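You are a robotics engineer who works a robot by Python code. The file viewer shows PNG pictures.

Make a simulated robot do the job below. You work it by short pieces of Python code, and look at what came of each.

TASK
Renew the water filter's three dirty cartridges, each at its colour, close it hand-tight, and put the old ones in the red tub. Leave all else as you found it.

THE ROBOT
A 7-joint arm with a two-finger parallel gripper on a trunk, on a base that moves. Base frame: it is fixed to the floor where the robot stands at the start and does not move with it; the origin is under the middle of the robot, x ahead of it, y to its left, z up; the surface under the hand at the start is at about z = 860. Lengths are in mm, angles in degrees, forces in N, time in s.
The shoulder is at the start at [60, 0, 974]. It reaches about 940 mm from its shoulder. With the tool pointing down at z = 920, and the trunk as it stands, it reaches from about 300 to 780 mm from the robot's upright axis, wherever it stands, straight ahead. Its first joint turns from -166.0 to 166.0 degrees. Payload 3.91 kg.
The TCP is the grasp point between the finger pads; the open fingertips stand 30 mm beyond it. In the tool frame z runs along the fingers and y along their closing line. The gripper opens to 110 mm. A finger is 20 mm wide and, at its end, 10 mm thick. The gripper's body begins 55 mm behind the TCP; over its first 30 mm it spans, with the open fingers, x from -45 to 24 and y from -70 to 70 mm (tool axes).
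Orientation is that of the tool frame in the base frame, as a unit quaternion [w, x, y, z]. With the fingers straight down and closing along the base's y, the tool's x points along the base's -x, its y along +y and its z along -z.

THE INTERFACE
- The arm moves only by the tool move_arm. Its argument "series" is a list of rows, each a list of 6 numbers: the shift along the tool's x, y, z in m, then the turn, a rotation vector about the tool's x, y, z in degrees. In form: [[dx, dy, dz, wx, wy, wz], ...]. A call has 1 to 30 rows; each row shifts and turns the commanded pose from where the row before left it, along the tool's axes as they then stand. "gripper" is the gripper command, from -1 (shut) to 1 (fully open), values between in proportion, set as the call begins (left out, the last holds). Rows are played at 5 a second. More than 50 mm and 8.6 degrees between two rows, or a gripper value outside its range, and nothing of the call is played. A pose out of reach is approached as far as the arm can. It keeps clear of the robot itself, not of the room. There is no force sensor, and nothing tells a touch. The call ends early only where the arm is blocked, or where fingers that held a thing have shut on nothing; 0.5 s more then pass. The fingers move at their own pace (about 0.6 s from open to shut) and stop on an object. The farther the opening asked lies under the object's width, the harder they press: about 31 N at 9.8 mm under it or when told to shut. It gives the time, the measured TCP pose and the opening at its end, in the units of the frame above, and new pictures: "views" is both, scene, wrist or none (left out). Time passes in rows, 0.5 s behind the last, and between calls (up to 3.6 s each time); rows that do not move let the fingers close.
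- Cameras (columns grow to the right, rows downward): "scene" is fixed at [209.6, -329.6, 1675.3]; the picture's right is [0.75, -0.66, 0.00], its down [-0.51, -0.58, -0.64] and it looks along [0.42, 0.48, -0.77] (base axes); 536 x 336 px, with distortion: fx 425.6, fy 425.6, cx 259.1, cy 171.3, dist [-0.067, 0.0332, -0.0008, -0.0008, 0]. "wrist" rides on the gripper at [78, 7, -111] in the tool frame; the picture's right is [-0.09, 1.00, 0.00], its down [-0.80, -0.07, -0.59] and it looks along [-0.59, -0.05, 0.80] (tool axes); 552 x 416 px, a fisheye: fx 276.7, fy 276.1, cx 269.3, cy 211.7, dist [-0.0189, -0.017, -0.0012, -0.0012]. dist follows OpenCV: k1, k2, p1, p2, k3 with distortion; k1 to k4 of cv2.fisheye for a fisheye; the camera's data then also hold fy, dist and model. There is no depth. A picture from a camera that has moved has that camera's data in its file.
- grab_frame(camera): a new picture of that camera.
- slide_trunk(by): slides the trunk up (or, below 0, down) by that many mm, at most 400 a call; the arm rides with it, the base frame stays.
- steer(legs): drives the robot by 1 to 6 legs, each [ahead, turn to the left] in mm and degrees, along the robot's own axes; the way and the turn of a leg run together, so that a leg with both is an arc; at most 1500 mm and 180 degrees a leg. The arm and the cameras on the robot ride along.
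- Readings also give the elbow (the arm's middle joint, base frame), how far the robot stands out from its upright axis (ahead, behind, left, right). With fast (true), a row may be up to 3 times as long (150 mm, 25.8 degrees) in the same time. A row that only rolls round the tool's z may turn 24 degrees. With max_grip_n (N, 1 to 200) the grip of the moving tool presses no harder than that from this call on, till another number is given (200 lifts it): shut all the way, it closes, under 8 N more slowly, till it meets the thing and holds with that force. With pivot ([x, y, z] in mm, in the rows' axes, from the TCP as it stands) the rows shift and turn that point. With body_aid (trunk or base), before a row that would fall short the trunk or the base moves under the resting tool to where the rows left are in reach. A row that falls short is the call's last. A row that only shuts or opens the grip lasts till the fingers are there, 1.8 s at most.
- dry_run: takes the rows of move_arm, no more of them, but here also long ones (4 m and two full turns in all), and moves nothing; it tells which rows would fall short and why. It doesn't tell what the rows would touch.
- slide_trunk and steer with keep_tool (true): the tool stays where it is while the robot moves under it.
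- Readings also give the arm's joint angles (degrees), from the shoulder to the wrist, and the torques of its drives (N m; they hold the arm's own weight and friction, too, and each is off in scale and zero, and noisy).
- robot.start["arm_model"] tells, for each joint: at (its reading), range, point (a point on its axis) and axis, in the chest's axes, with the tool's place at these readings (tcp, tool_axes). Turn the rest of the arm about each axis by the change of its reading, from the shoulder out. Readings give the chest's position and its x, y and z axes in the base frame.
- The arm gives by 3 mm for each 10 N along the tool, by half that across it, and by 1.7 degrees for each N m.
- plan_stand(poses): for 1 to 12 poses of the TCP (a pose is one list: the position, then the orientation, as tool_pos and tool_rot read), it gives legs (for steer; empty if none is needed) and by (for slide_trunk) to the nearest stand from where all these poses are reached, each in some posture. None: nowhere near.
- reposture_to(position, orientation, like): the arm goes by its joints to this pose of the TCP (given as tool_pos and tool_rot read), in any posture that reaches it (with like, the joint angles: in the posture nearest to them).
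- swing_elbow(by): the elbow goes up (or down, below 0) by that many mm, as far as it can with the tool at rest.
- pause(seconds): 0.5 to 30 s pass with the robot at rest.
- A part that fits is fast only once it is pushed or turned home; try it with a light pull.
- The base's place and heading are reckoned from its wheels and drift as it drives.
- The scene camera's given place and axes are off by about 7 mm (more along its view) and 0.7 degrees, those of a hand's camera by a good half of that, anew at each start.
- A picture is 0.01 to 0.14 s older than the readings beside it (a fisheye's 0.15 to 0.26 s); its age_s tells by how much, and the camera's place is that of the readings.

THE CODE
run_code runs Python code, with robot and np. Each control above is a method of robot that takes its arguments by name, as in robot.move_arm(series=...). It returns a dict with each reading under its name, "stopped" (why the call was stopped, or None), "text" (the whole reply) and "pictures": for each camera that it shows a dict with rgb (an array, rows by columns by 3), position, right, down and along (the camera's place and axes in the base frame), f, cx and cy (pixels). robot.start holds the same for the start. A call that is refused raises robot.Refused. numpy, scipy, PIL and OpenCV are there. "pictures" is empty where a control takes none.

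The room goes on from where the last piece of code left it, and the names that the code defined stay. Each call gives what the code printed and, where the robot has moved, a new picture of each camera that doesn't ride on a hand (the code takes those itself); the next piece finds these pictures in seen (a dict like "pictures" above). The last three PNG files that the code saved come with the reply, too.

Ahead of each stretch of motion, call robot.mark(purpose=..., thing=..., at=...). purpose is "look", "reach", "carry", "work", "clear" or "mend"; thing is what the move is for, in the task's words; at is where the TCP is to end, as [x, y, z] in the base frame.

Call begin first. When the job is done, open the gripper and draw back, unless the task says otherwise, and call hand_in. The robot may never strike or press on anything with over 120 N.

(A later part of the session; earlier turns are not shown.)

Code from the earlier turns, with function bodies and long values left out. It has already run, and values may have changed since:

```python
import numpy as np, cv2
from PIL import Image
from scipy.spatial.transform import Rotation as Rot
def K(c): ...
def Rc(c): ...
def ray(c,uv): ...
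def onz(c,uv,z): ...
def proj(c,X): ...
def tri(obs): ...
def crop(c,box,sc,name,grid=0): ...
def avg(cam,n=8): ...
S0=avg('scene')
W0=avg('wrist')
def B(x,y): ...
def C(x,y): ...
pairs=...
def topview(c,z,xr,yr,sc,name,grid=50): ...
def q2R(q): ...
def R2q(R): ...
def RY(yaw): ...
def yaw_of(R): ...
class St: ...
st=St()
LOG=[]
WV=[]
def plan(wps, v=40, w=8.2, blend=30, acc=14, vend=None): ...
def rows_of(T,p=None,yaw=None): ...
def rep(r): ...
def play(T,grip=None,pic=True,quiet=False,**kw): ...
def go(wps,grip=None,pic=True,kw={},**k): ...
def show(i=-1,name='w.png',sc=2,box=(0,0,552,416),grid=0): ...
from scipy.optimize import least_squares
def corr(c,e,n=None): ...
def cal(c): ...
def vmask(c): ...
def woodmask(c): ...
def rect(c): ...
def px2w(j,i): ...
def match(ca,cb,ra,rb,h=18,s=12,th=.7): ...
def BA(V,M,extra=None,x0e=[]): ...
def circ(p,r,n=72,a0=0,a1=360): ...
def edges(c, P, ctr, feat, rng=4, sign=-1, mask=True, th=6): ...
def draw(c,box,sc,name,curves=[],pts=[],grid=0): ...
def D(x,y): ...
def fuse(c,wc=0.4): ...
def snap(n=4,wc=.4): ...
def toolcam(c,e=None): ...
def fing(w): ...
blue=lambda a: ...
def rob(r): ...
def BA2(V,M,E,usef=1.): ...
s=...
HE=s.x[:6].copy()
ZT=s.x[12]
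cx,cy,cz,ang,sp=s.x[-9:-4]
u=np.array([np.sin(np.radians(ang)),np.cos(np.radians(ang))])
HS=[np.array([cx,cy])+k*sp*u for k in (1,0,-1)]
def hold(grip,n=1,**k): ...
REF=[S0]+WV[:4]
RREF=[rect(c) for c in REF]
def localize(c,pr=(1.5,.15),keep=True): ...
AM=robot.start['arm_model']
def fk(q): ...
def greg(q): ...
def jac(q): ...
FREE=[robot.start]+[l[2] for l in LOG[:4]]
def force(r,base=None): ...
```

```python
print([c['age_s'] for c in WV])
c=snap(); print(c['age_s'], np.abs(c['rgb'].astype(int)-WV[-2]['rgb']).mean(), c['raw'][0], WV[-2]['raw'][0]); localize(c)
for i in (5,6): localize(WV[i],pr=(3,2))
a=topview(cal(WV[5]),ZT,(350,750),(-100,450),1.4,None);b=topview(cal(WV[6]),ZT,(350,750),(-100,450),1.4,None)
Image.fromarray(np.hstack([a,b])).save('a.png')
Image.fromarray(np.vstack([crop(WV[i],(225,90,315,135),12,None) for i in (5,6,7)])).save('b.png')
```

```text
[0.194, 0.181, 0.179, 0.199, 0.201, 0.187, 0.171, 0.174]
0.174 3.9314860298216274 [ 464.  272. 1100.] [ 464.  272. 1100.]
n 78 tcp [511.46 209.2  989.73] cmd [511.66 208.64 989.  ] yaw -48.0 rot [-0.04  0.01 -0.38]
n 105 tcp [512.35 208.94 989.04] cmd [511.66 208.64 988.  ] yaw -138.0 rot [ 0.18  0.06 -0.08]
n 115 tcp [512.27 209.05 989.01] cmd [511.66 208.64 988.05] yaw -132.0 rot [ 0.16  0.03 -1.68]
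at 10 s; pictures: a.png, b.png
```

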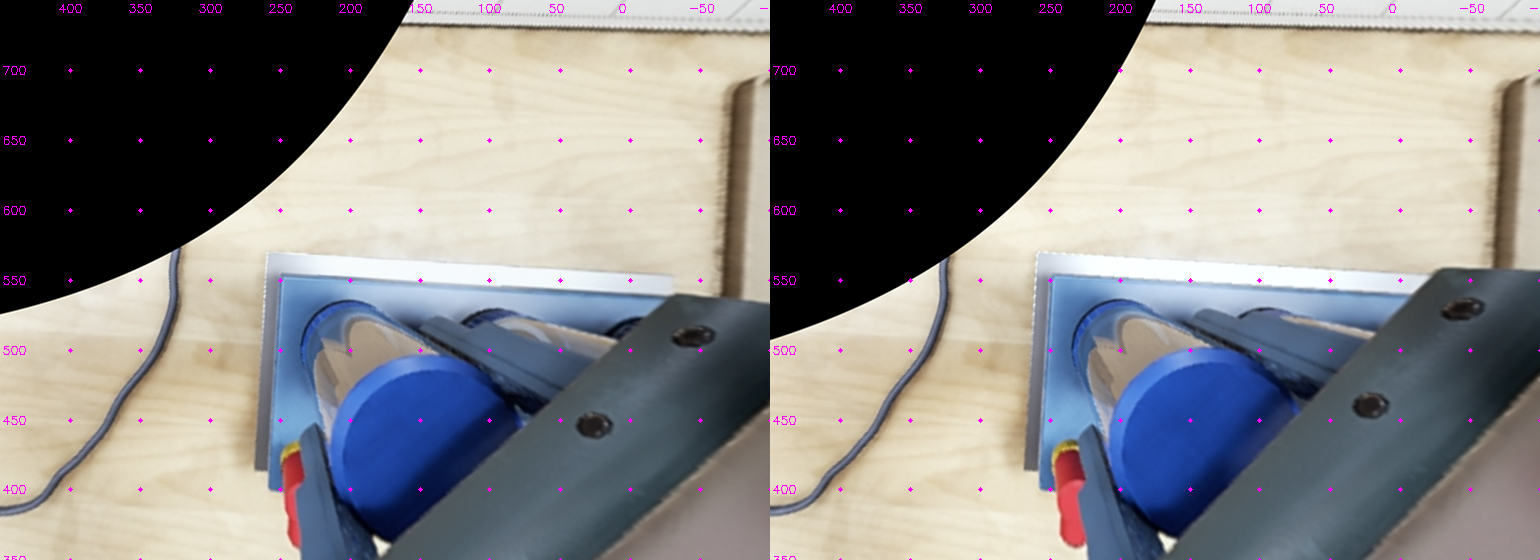

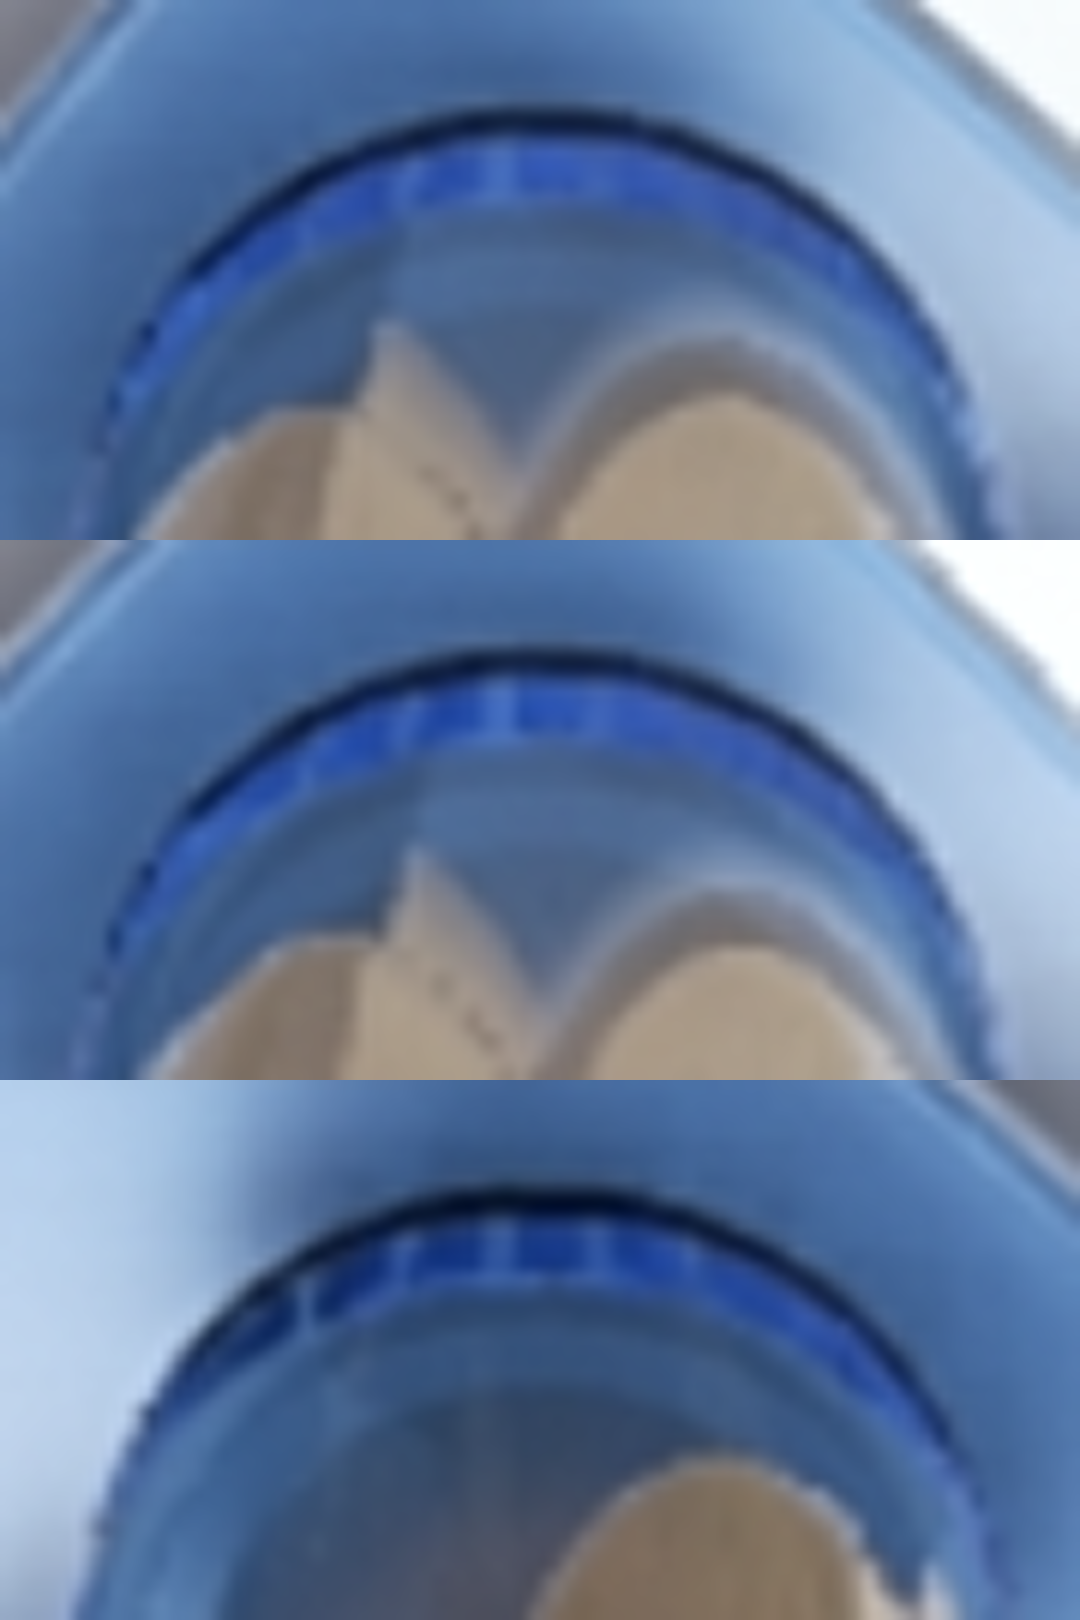

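```python
def turn(yaw1,z1,step=23,xy=None,first=10,**k):
    L=abs(yaw1-st.yaw); n=1
    while True:
        i=np.arange(n); sp=np.minimum(np.minimum((i+1)*first,(n-i)*first),step)
        if sp.sum()>=L: break
        n+=1
    f=np.cumsum(sp)/sp.sum(); p1=np.r_[st.p[:2] if xy is None else xy,z1]
    return play([np.r_[st.p+(p1-st.p)*t,st.yaw+(yaw1-st.yaw)*t] for t in f],**k)
r=turn(65,991.2); localize(WV[-1],pr=(3,1)); print(force(r))
r=turn(185,993); localize(WV[-1],pr=(3,1)); print(force(r))
show(-2,'a.png');show(-1,'b.png')
```

```text
t 12.2 pos [510.8, 209.7, 989.9] err [-0.86  1.06 -1.3 ] yaw 65.0 dyaw 0.09 tilt 0.03 0.16 w 58.7 stop None
   q [-6.6, 21.6, 23.5, 96.2, -9.2, 63.9, -32.5] tq [1.9, -18.21, 1.25, -8.24, -0.68, 0.55, 0.05]
n 76 tcp [511.58 208.68 990.55] cmd [511.66 208.64 991.2 ] yaw 65.0 rot [-0.09 -0.1  -1.71]
[ 1.47 -1.87  3.71 -0.38  0.39 -0.02]
t 14.1 pos [511.4, 209.0, 991.3] err [-0.26  0.36 -1.7 ] yaw 185.0 dyaw 0.39 tilt -0.23 -0.01 w 58.7 stop None
   q [10.4, 26.7, 47.4, 96.0, -20.9, 66.9, -143.0] tq [1.64, -18.86, 3.63, -10.19, -0.84, -0.03, 0.01]
n 39 tcp [513.01 208.97 991.72] cmd [511.66 208.64 993.  ] yaw 185.0 rot [ 0.03  0.21 -0.71]
[ 4.59 -0.01  7.13 -0.47  0.39  0.03]
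at 14 s; pictures: scene, a.png, b.png
```

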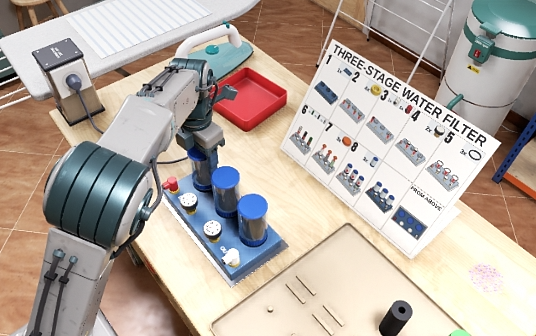

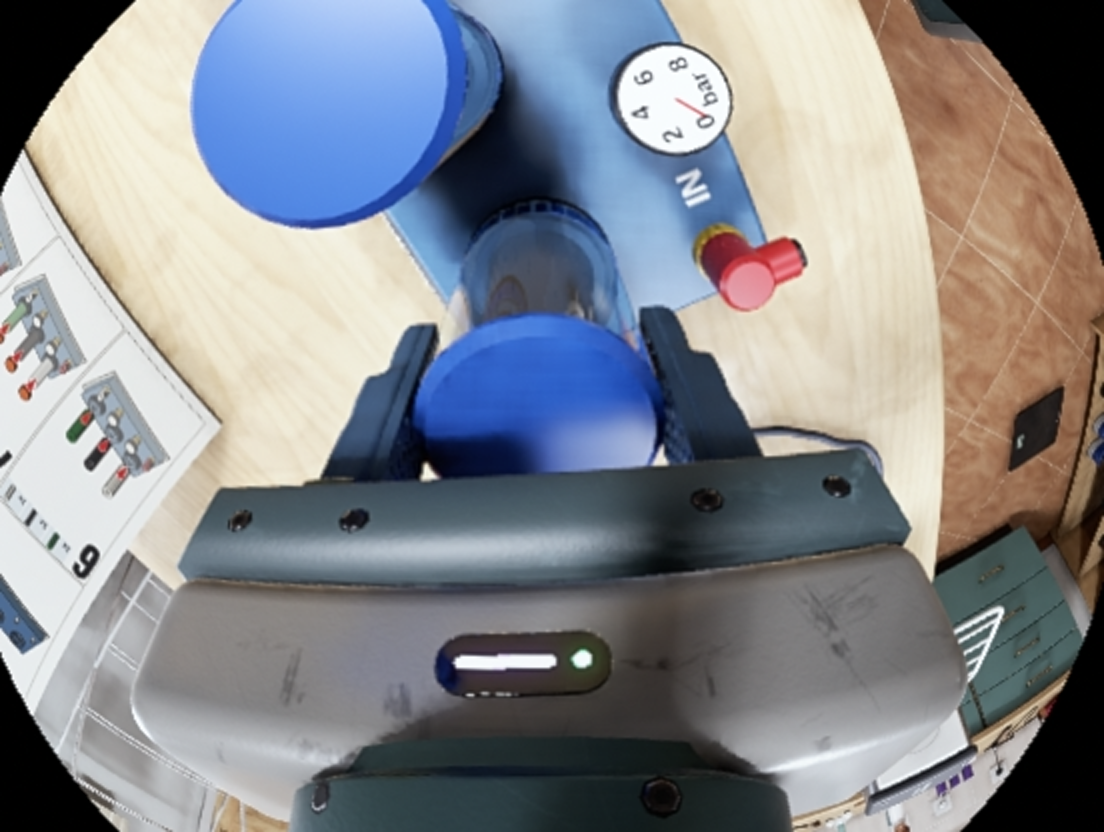

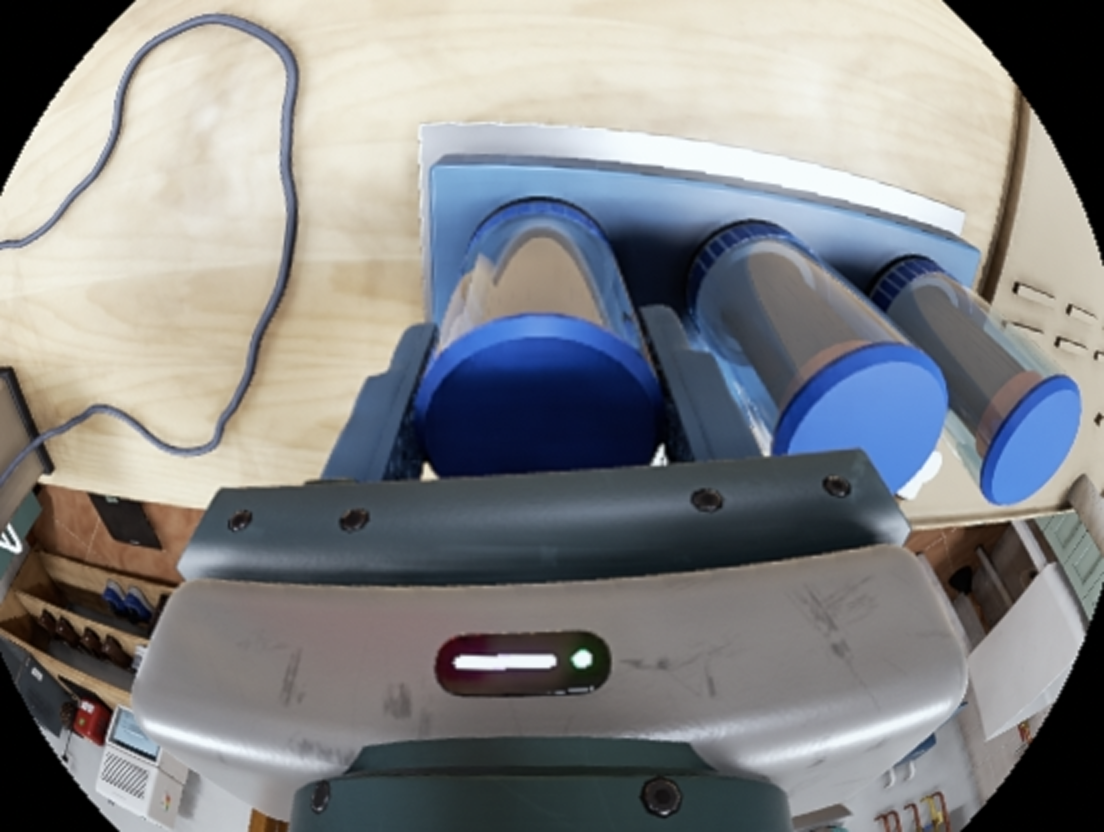

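```python
localize(snap(),pr=(3,1))
hold(72,pic=False)
r=turn(-138,990.7,first=12); FREE.append(r); localize(WV[-1],pr=(3,1))
hold(0,pic=False)
r=turn(-30,993.6); localize(WV[-1],pr=(3,1)); print(force(r))
show(-1,'a.png')
```

```text
n 40 tcp [512.29 208.96 991.45] cmd [511.66 208.64 993.  ] yaw 185.0 rot [ 0.06 -0.09 -0.71]
t 14.6 pos [512.0, 207.5, 994.3] err [ 0.34 -1.14  1.3 ] yaw 185.0 dyaw 0.04 tilt -0.11 -0.01 w 72.5 stop None
   q [10.4, 26.5, 47.4, 95.5, -20.8, 67.3, -143.0] tq [0.74, -16.57, 3.84, -7.06, -0.25, 0.04, 0.04]
t 18.1 pos [512.5, 209.0, 990.8] err [0.84 0.36 0.1 ] yaw -138.0 dyaw -0.27 tilt -0.03 -0.26 w 72.5 stop None
   q [-36.2, 20.9, -14.5, 96.0, 5.5, 64.0, 158.5] tq [0.15, -17.52, -0.21, -7.22, -0.24, 0.08, 0.01]
n 99 tcp [512.66 208.68 991.12] cmd [511.66 208.64 990.7 ] yaw -138.0 rot [ 0.2  -0.03  0.41]
t 19.0 pos [512.3, 209.1, 990.8] err [0.64 0.46 0.1 ] yaw -138.0 dyaw 0.09 tilt -0.17 -0.19 w 58.1 stop None
   q [-36.2, 20.9, -14.5, 96.0, 5.5, 64.0, 158.3] tq [0.14, -16.91, -0.33, -7.58, -0.09, 0.0, 0.07]
t 20.8 pos [512.3, 209.5, 991.4] err [ 0.64  0.86 -2.2 ] yaw -30.0 dyaw 0.20 tilt 0.25 0.05 w 58.1 stop None
   q [-21.5, 20.1, 4.2, 96.2, -1.7, 63.5, 56.1] tq [1.3, -19.0, 0.37, -8.0, -0.42, 0.66, 0.02]
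n 20 tcp [515.56 207.65 991.66] cmd [511.66 208.64 993.6 ] yaw -30.0 rot [ 0.33 -0.06 -0.33]
[-0.37 -1.78  4.16 -0.19  0.32  0.  ]
at 21 s; pictures: scene, a.png
```

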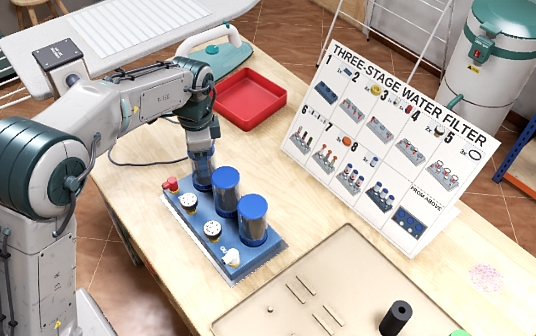

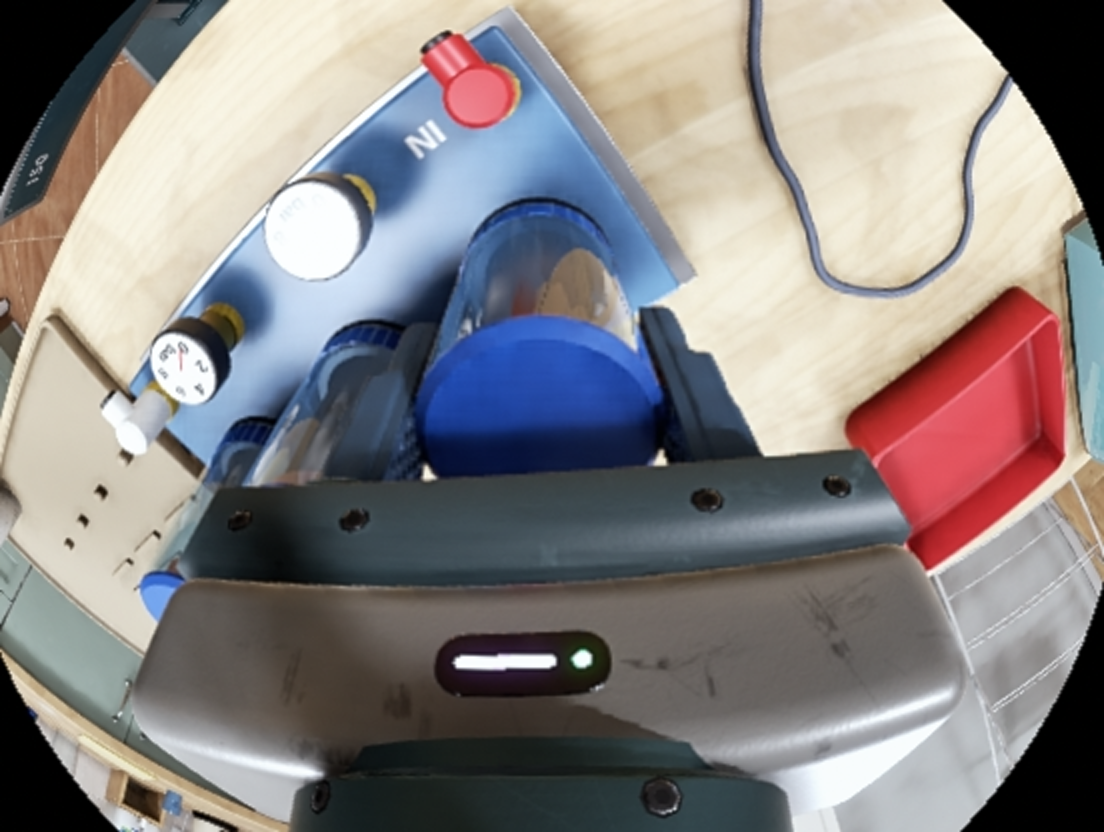

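```python
def woodmask(c):
    a=c['rgb'].astype(int); m=(a[...,0]>105)&(a[...,1]>a[...,0]*.84)&(a[...,0]>=a[...,2]+5)
    return (m*255).astype(np.uint8)&vmask(c)
localize(WV[-1],pr=(3,1));localize(snap(),pr=(3,1))
r=turn(85,995.2); localize(WV[-1],pr=(3,1)); print(force(r))
if r['tool_pos'][2]<st.p[2]-1.3:
    r=turn(195,996.2); localize(WV[-1],pr=(3,1)); print(force(r))
show(-1,'a.png')
```

```text
n 20 tcp [515.56 207.65 991.66] cmd [511.66 208.64 993.6 ] yaw -30.0 rot [ 0.33 -0.06 -0.33]
n 20 tcp [515.53 207.65 991.67] cmd [511.66 208.64 993.6 ] yaw -30.0 rot [ 0.33 -0.07 -0.34]
t 22.5 pos [511.3, 209.6, 991.4] err [-0.36  0.96 -3.8 ] yaw 85.0 dyaw 0.22 tilt -0.23 0.25 w 58.1 stop None
   q [-4.0, 22.0, 26.8, 95.9, -10.5, 64.7, -51.6] tq [2.0, -19.05, 1.36, -8.96, -0.73, 0.23, 0.01]
n 2 tcp [511.74 205.75 992.25] cmd [511.66 208.64 995.2 ] yaw 85.0 rot [-0.83  0.07 -0.56]
[ 1.91 -1.91  4.8  -0.21  0.14  0.02]
t 24.2 pos [511.9, 210.2, 994.2] err [ 0.24  1.56 -2.  ] yaw 195.0 dyaw 0.29 tilt -0.20 -0.26 w 58.1 stop None
   q [11.4, 27.0, 49.0, 95.7, -21.8, 67.5, -152.2] tq [2.52, -18.81, 3.34, -9.7, -0.96, 0.48, 0.01]
n 17 tcp [510.88 209.06 993.84] cmd [511.66 208.64 996.2 ] yaw 195.0 rot [ 0.23 -0.9  -3.54]
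[ 4.2  -1.43  7.03 -0.53  0.6   0.03]
at 24 s; pictures: scene, a.png
```

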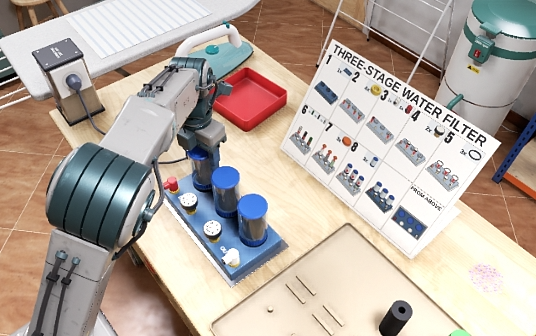

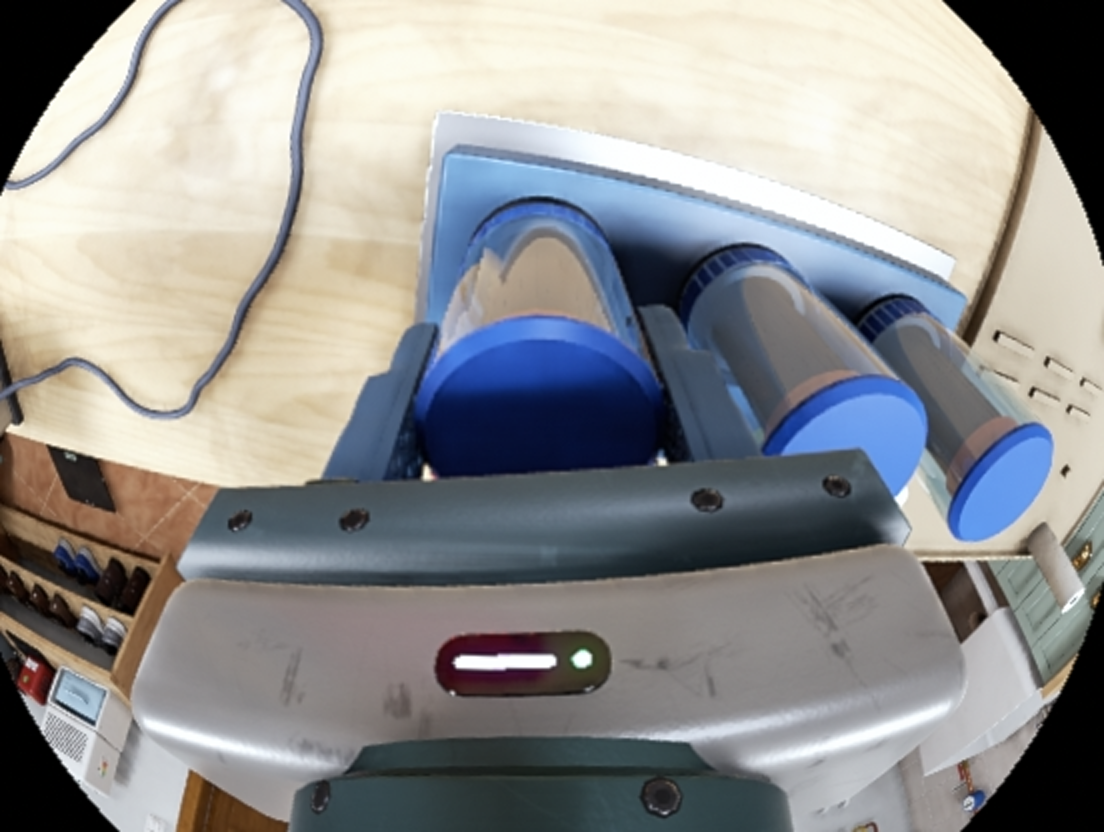

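```python
_play=play
def play(T,grip=None,pic=True,**kw):
    T=np.array(T,float)
    if pic and len(T)>1: T=np.vstack([T,T[-1]])   # let the slow hand camera catch up
    return _play(T,grip,pic,**kw)
hold(72,pic=False)
r=turn(-138,993.5,first=12,pic=False); FREE.append(r)
hold(0); localize(WV[-1],pr=(3,1))
r=turn(-40,997.3); localize(WV[-1],pr=(3,1)); print(force(r))
show(-1,'a.png')
```

```text
t 25.0 pos [512.7, 208.4, 996.8] err [ 1.04 -0.24  0.6 ] yaw 195.0 dyaw -0.30 tilt -0.10 -0.13 w 72.1 stop None
   q [11.4, 26.8, 49.0, 95.4, -21.6, 67.9, -152.0] tq [-0.14, -15.54, 3.54, -7.3, -0.17, 0.18, 0.09]
t 28.6 pos [511.4, 208.7, 992.6] err [-0.26  0.06 -0.9 ] yaw -138.0 dyaw -0.16 tilt -0.23 0.28 w 72.1 stop None
   q [-36.0, 20.6, -14.4, 95.9, 5.9, 64.2, 158.1] tq [0.2, -16.88, -0.37, -7.67, -0.21, 0.12, 0.01]
t 29.6 pos [511.0, 208.3, 992.4] err [-0.66 -0.34 -1.1 ] yaw -138.0 dyaw -0.06 tilt -0.08 0.21 w 58.4 stop None
   q [-36.0, 20.6, -14.4, 96.0, 5.8, 64.2, 158.0] tq [0.06, -16.84, -0.36, -7.62, -0.08, 0.04, 0.06]
n 107 tcp [512.04 208.82 993.15] cmd [511.66 208.64 993.5 ] yaw -138.0 rot [ 0.16  0.07 -0.2 ]
t 31.2 pos [512.4, 208.6, 992.7] err [ 0.74 -0.04 -4.6 ] yaw -40.0 dyaw 0.01 tilt -0.15 -0.07 w 58.4 stop None
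   q [-22.9, 20.2, 2.3, 95.7, -1.0, 64.3, 65.6] tq [0.91, -22.52, 0.43, -10.98, -0.37, 0.34, 0.0]
n 15 tcp [512.59 208.65 993.94] cmd [511.66 208.64 997.3 ] yaw -40.0 rot [-0.15  0.28 -2.88]
[ 0.89 -0.66 11.3  -0.22  0.3   0.02]
at 31 s; pictures: scene, a.png
```

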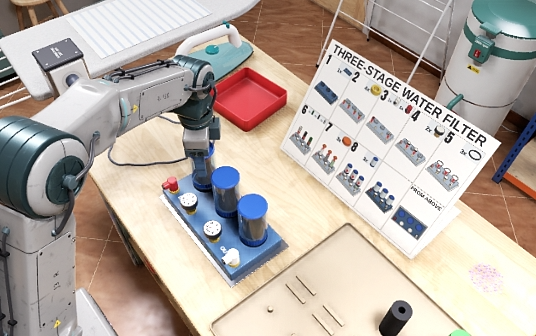

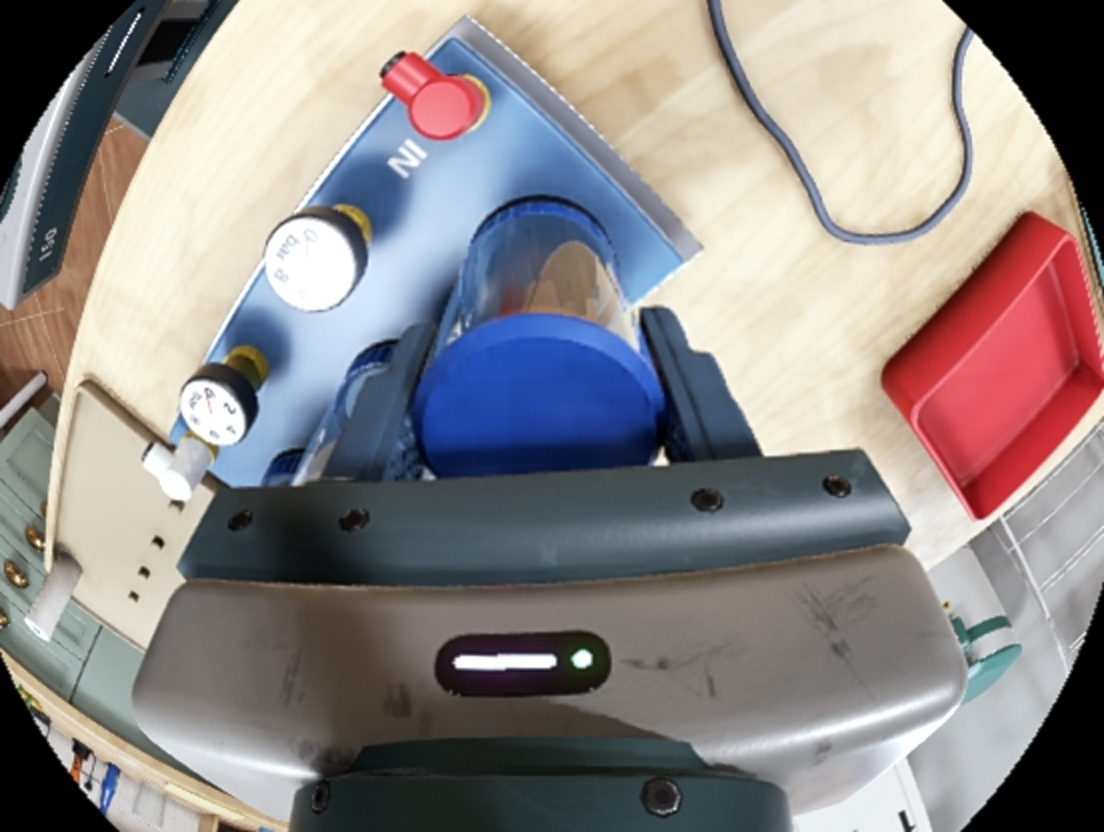

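```python
def play(T,grip=None,pic=False,**kw):
    r=_play(T,grip,False,**kw)
    if pic:
        if len(T)>1: st.last=robot.pause(seconds=.5)
        snap()
    return r
def go(wps,grip=None,pic=False,kw={},**k): return play(plan(wps,**k),grip,pic,**kw)
r=turn(75,997.8); F=force(r); print(F)
if r['tool_pos'][2]<st.p[2]-2:
    r=turn(195,998.8); print(force(r))
snap();show(-1,'a.png')
```

```text
t 32.9 pos [511.7, 210.4, 994.8] err [ 0.04  1.76 -3.  ] yaw 75.0 dyaw 0.30 tilt 0.23 -0.11 w 58.4 stop None
   q [-5.5, 21.5, 25.1, 95.9, -10.0, 64.6, -41.9] tq [2.52, -20.36, 1.0, -9.52, -0.76, 0.73, 0.04]
[ 0.53 -3.79  8.3  -0.11  0.23 -0.01]
t 34.6 pos [510.6, 209.6, 994.7] err [-1.06  0.96 -4.1 ] yaw 195.0 dyaw 0.06 tilt -0.02 0.11 w 58.4 stop None
   q [11.7, 26.7, 49.2, 95.9, -21.4, 67.3, -152.2] tq [2.11, -19.99, 4.28, -11.3, -0.94, -0.11, 0.0]
[ 3.87 -0.96 10.51 -0.19  0.12  0.03]
at 35 s; pictures: scene, a.png
```

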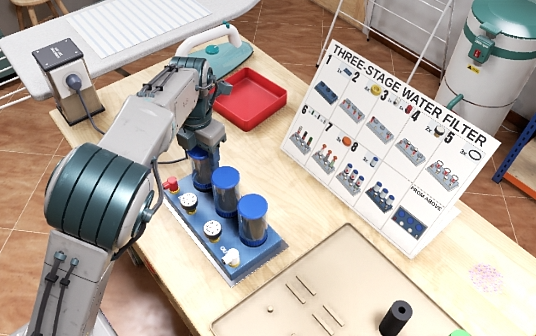

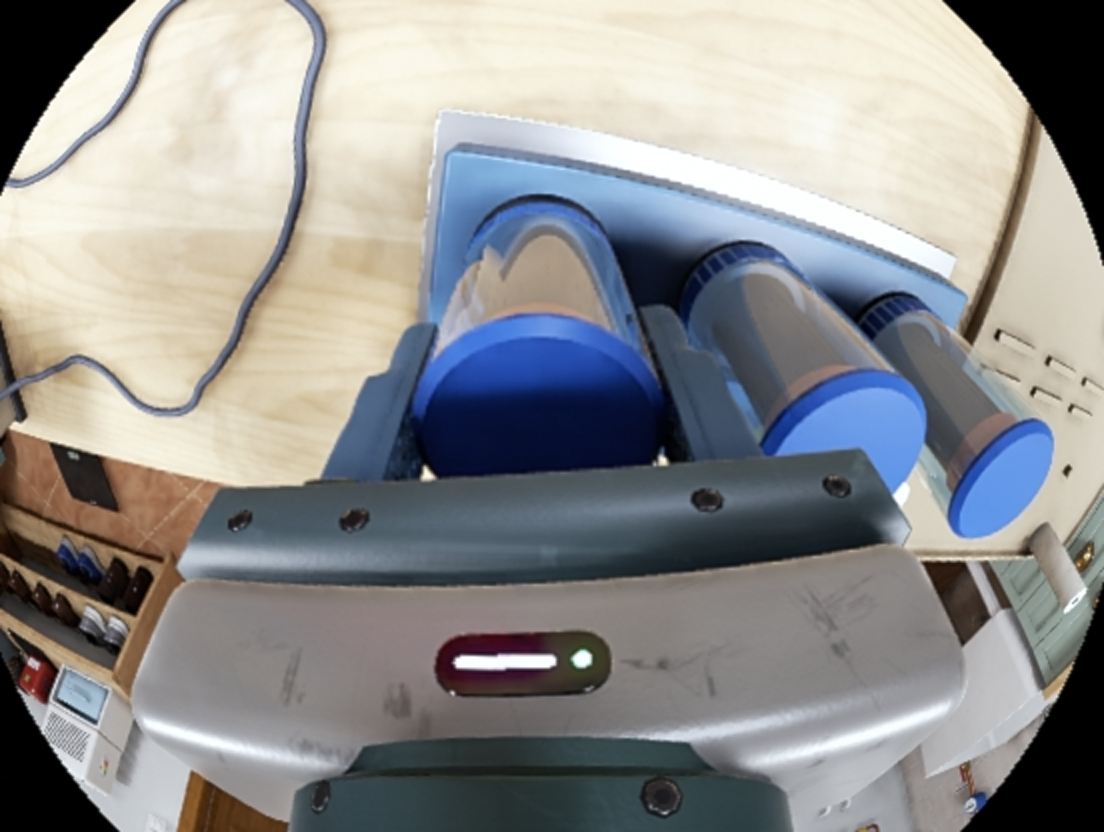

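```python
hold(72)
r=turn(-138,996.2,first=12); FREE.append(r)
hold(0,pic=True); localize(WV[-1],pr=(3,1)); GR1=WV[-1]
tot=989
for y1,z1 in [(-25,1000.2),(85,1001),(195,1001.8)]:
    y0=st.yaw; r=turn(y1,z1); F=force(r); tot+=y1-y0; print(tot,F)
    if r['tool_pos'][2]>st.p[2]-2 or F[2]<4.5: break
snap();show(-1,'a.png')
crop(avg('scene',4),(150,110,300,260),6,'b.png')
```

```text
t 35.2 pos [512.1, 208.6, 998.6] err [ 0.44 -0.04 -0.2 ] yaw 195.0 dyaw 0.06 tilt 0.10 0.13 w 72.5 stop None
   q [11.8, 26.6, 49.3, 95.3, -21.3, 67.8, -152.5] tq [-0.09, -15.5, 3.57, -7.41, -0.13, 0.19, 0.09]
t 38.8 pos [511.6, 208.0, 995.9] err [-0.06 -0.64 -0.3 ] yaw -138.0 dyaw -0.16 tilt 0.08 -0.21 w 72.5 stop None
   q [-36.1, 20.6, -14.4, 95.7, 5.3, 64.5, 158.4] tq [0.51, -17.44, -0.04, -7.37, -0.24, 0.02, 0.01]
t 39.7 pos [511.7, 208.2, 995.9] err [ 0.04 -0.44 -0.3 ] yaw -138.0 dyaw -0.27 tilt -0.03 -0.26 w 58.2 stop None
   q [-36.0, 20.6, -14.3, 95.7, 5.4, 64.6, 158.4] tq [0.66, -17.28, -0.56, -7.39, -0.16, 0.03, 0.03]
n 108 tcp [512.24 208.89 995.84] cmd [511.66 208.64 996.2 ] yaw -138.0 rot [ 0.1  -0.01 -0.13]
t 41.7 pos [512.0, 208.5, 999.5] err [ 0.34 -0.14 -0.7 ] yaw -25.0 dyaw 0.04 tilt 0.22 -0.05 w 58.2 stop None
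   q [-20.9, 19.8, 4.9, 95.5, -2.0, 64.5, 51.4] tq [0.26, -17.21, 0.55, -8.12, -0.06, 0.18, 0.1]
1102.0 [ 2.17  1.13  1.45 -0.27  0.53 -0.08]
at 42 s; pictures: scene, a.png, b.png
```

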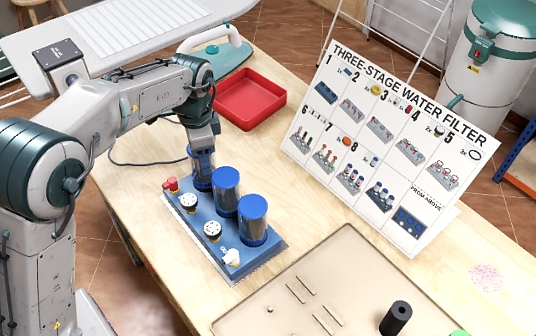

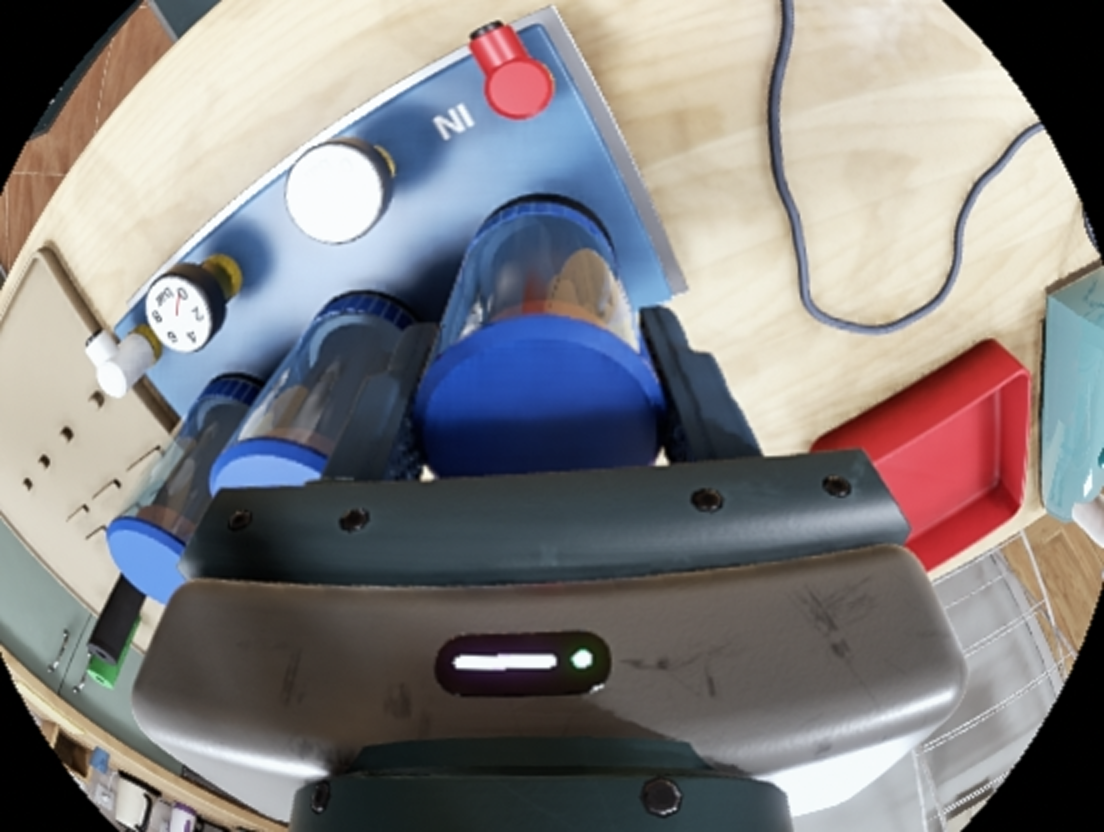

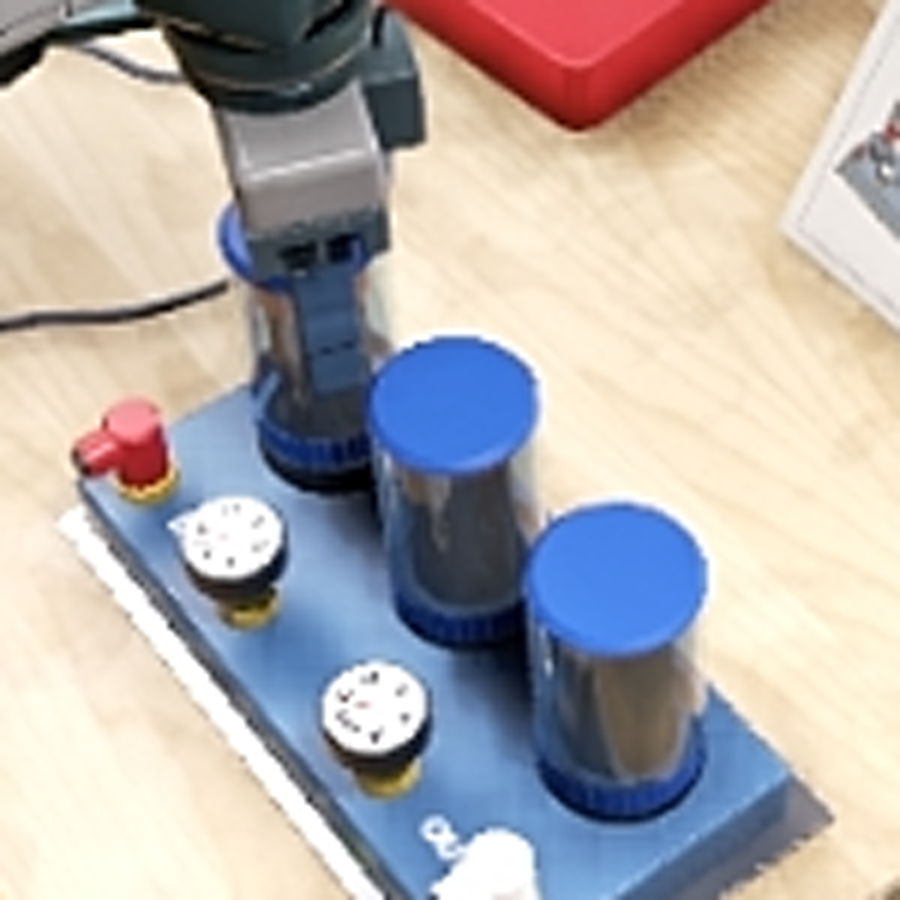

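```python
c0=cal(S0)
print('blue bl',tri([(cal(WV[2]),D(645,127)),(cal(WV[3]),D(547,107)),(cal(WV[5]),D(524,119))]))
print('plate bl',tri([(cal(WV[1]),D(719,252)),(cal(WV[2]),D(660,108)),(cal(WV[3]),D(552,76)),(cal(WV[5]),D(527,78))]))
for k,(a,b) in pairs.items(): print(k,*tri([(c0,a),(cal(W0),b)]))
print([ (i,c['cyaw']) for i,c in enumerate(WV)])
c=WV[11]
draw(c,(330,90,552,270),6,'a.png',[circ([*HS[k],z],r) for k in (1,2) for z,r in ((890,29.3),(1001,29.3))]+[circ([*HS[2],988],19)])
draw(S0,(230,185,275,255),16,'b.png',[circ([*HS[2],z],29.3) for z in (890,902,1001)])
topview(c0,ZT,(250,950),(-500,600),1.3,'c.png')
```

```text
blue bl (array([555.98, 250.05, 878.68]), [array([-0.1,  0.4]), array([-0.1, -0.2]), array([-0.2, -0.3])])
plate bl (array([570.52, 259.52, 856.76]), [array([ 0.6, -0.3]), array([-0.6,  0.5]), array([0.1, 0.1]), array([ 0.4, -0.3])])
red top [444.52 238.26 931.94] [array([-0.1,  0.1]), array([0.1, 0.2])]
gauge1 [439.87 168.34 934.61] [array([-0.,  0.]), array([0. , 0.1])]
white top [432.33   9.38 930.8 ] [array([-0.2,  0.3]), array([0.1, 0.4])]
plate fl [415.86 268.21 861.11] [array([ 0.1, -0.2]), array([-0.1, -0.3])]
plate fr [399.81 -18.09 860.72] [array([-0.3,  0.3]), array([0.1, 0.4])]
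blue fr [410.19  -7.58 892.  ] [array([-0.4,  0.5]), array([0.2, 0.7])]
blue fl [424.35 257.52 891.44] [array([-0.1,  0.2]), array([0.1, 0.3])]
peg [ 426.69 -104.4   866.79] [array([-0.,  0.]), array([0., 0.])]
black top [ 567.43 -282.85  962.36] [array([-0.1,  0.2]), array([0.1, 0.2])]
[(0, 0), (1, -50.0), (2, -95.0), (3, -132.0), (4, -138.0), (5, -138.0), (6, -132.0), (7, -48.0), (8, -48.0), (9, 65.0), (10, 185.0), (11, 185.0), (12, -138.0), (13, -30.0), (14, -30.0), (15, 85.0), (16, 195.0), (17, -138.0), (18, -40.0), (19, 195.0), (20, -138.0), (21, -25.0)]
at 42 s; pictures: a.png, b.png, c.png
```

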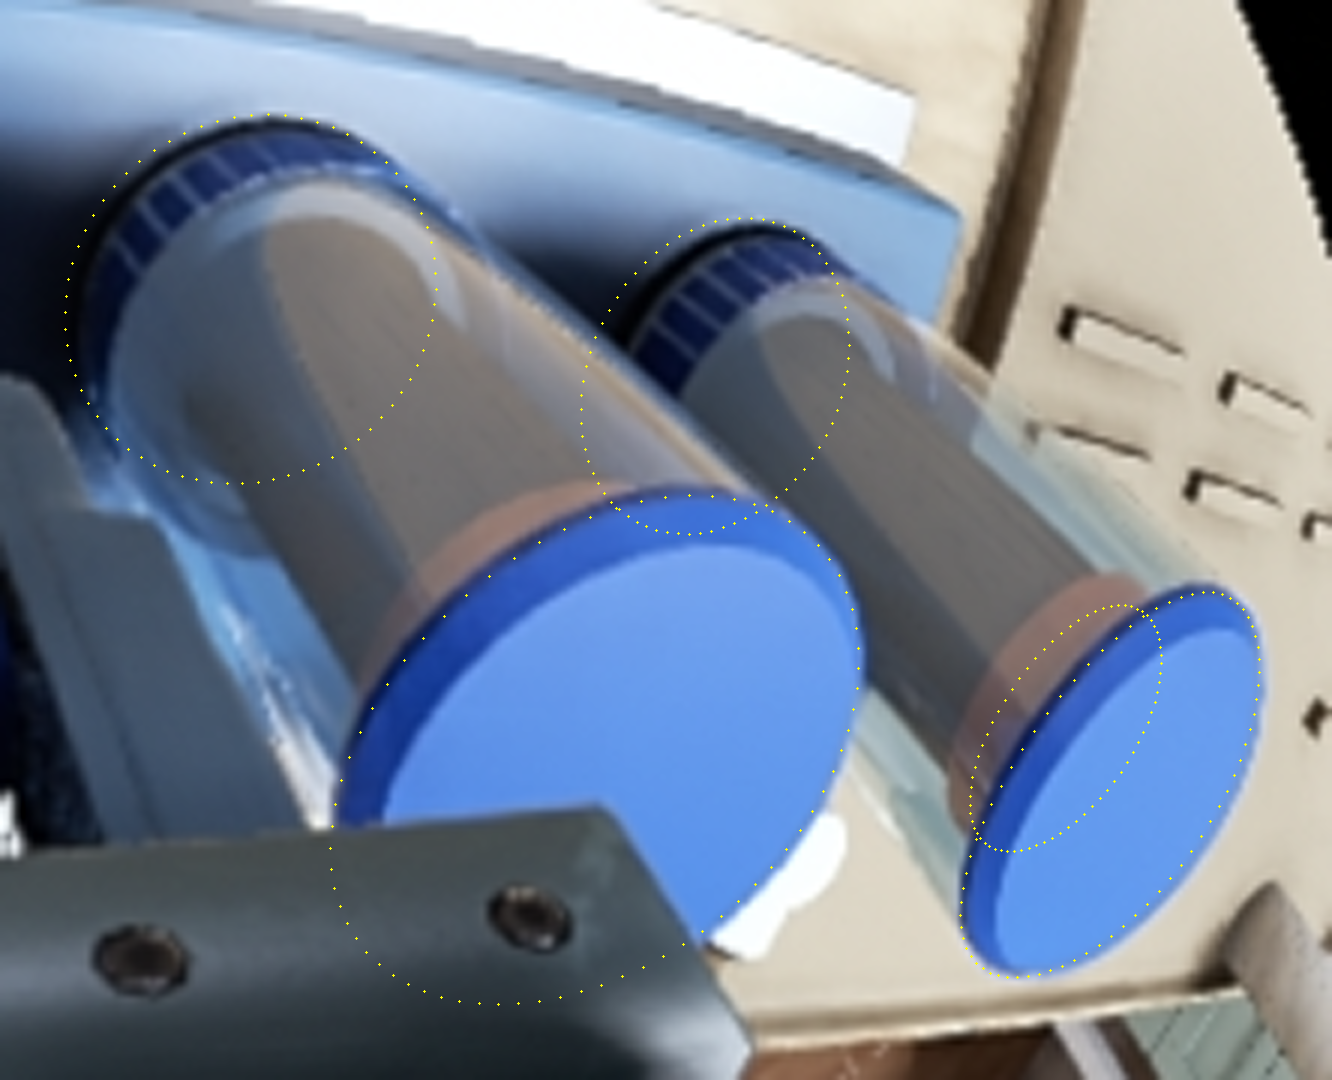

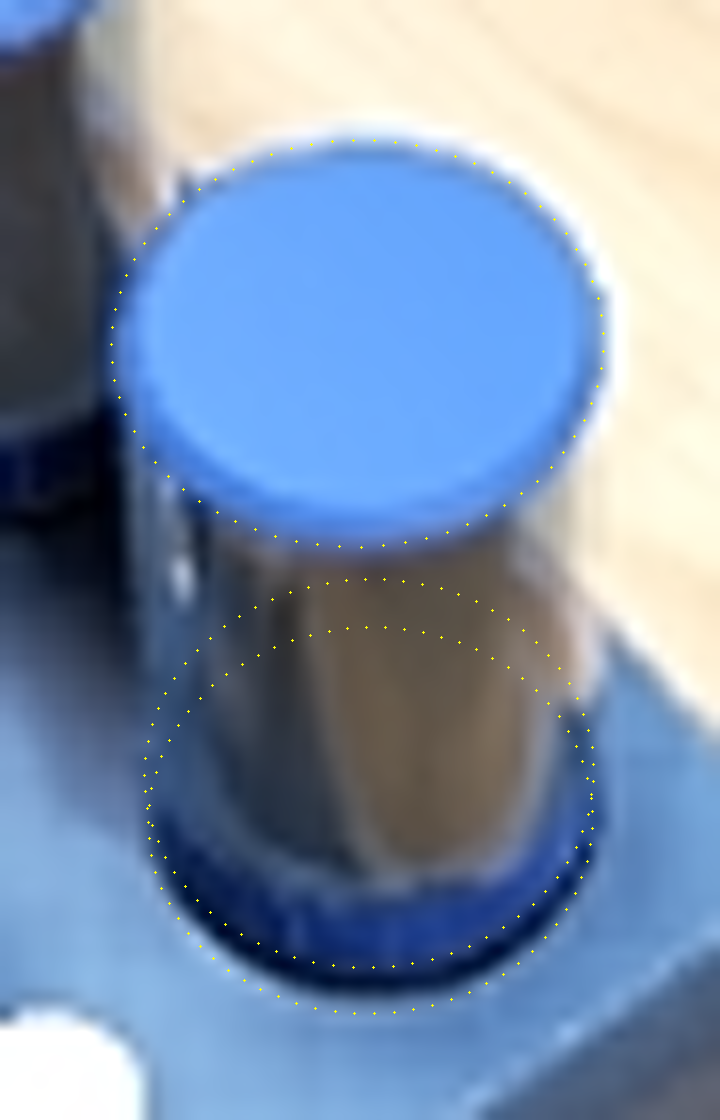

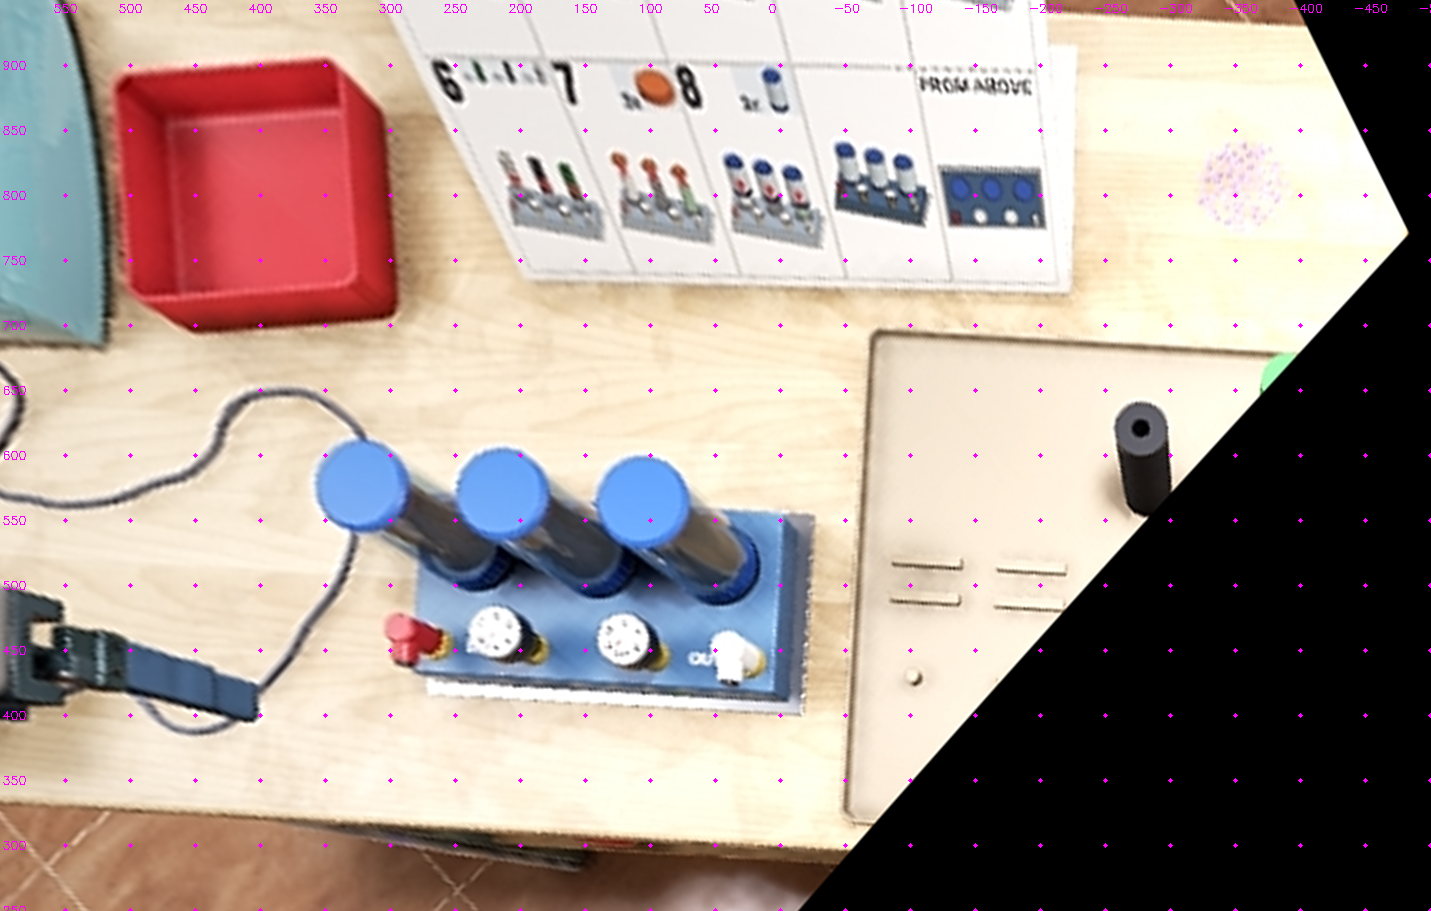

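```python
PH1=np.array([640.,165.])
robot.mark(purpose='carry',thing='first filter housing',at=[640,165,950])
r=go([[*HS[0],1012,-25]],acc=5); print(force(r))
assert abs(r['tool_pos'][2]-1012)<2.5
r=go([[*HS[0],1135,-25],[*PH1,1135,-25],[*PH1,953,-25]],blend=[22,45],acc=10,vend=7); print(force(r)); RB=r
snap();show(-1,'a.png')
crop(avg('scene',4),(150,90,330,260),6,'b.png')
```

```text
t 42.6 pos [512.0, 209.1, 1011.5] err [ 0.34  0.46 -0.5 ] yaw -25.0 dyaw -0.18 tilt 0.14 0.09 w 58.2 stop None
   q [-21.0, 19.3, 4.9, 94.2, -1.9, 66.3, 51.4] tq [0.39, -17.25, 0.77, -7.91, -0.14, 0.17, 0.06]
[ 0.98  0.56  1.09 -0.2   0.25 -0.04]
t 46.1 pos [637.9, 164.6, 951.5] err [-2.1 -0.4 -1.5] yaw -25.0 dyaw -0.18 tilt 0.14 0.09 w 58.2 stop None
   q [-13.2, 37.7, 4.4, 74.1, -2.9, 68.1, 42.8] tq [0.0, -22.67, 0.88, -7.97, -0.11, 0.21, 0.1]
[ 1.71  1.06  0.98 -0.29  0.45 -0.08]
at 46 s; pictures: scene, a.png, b.png
```

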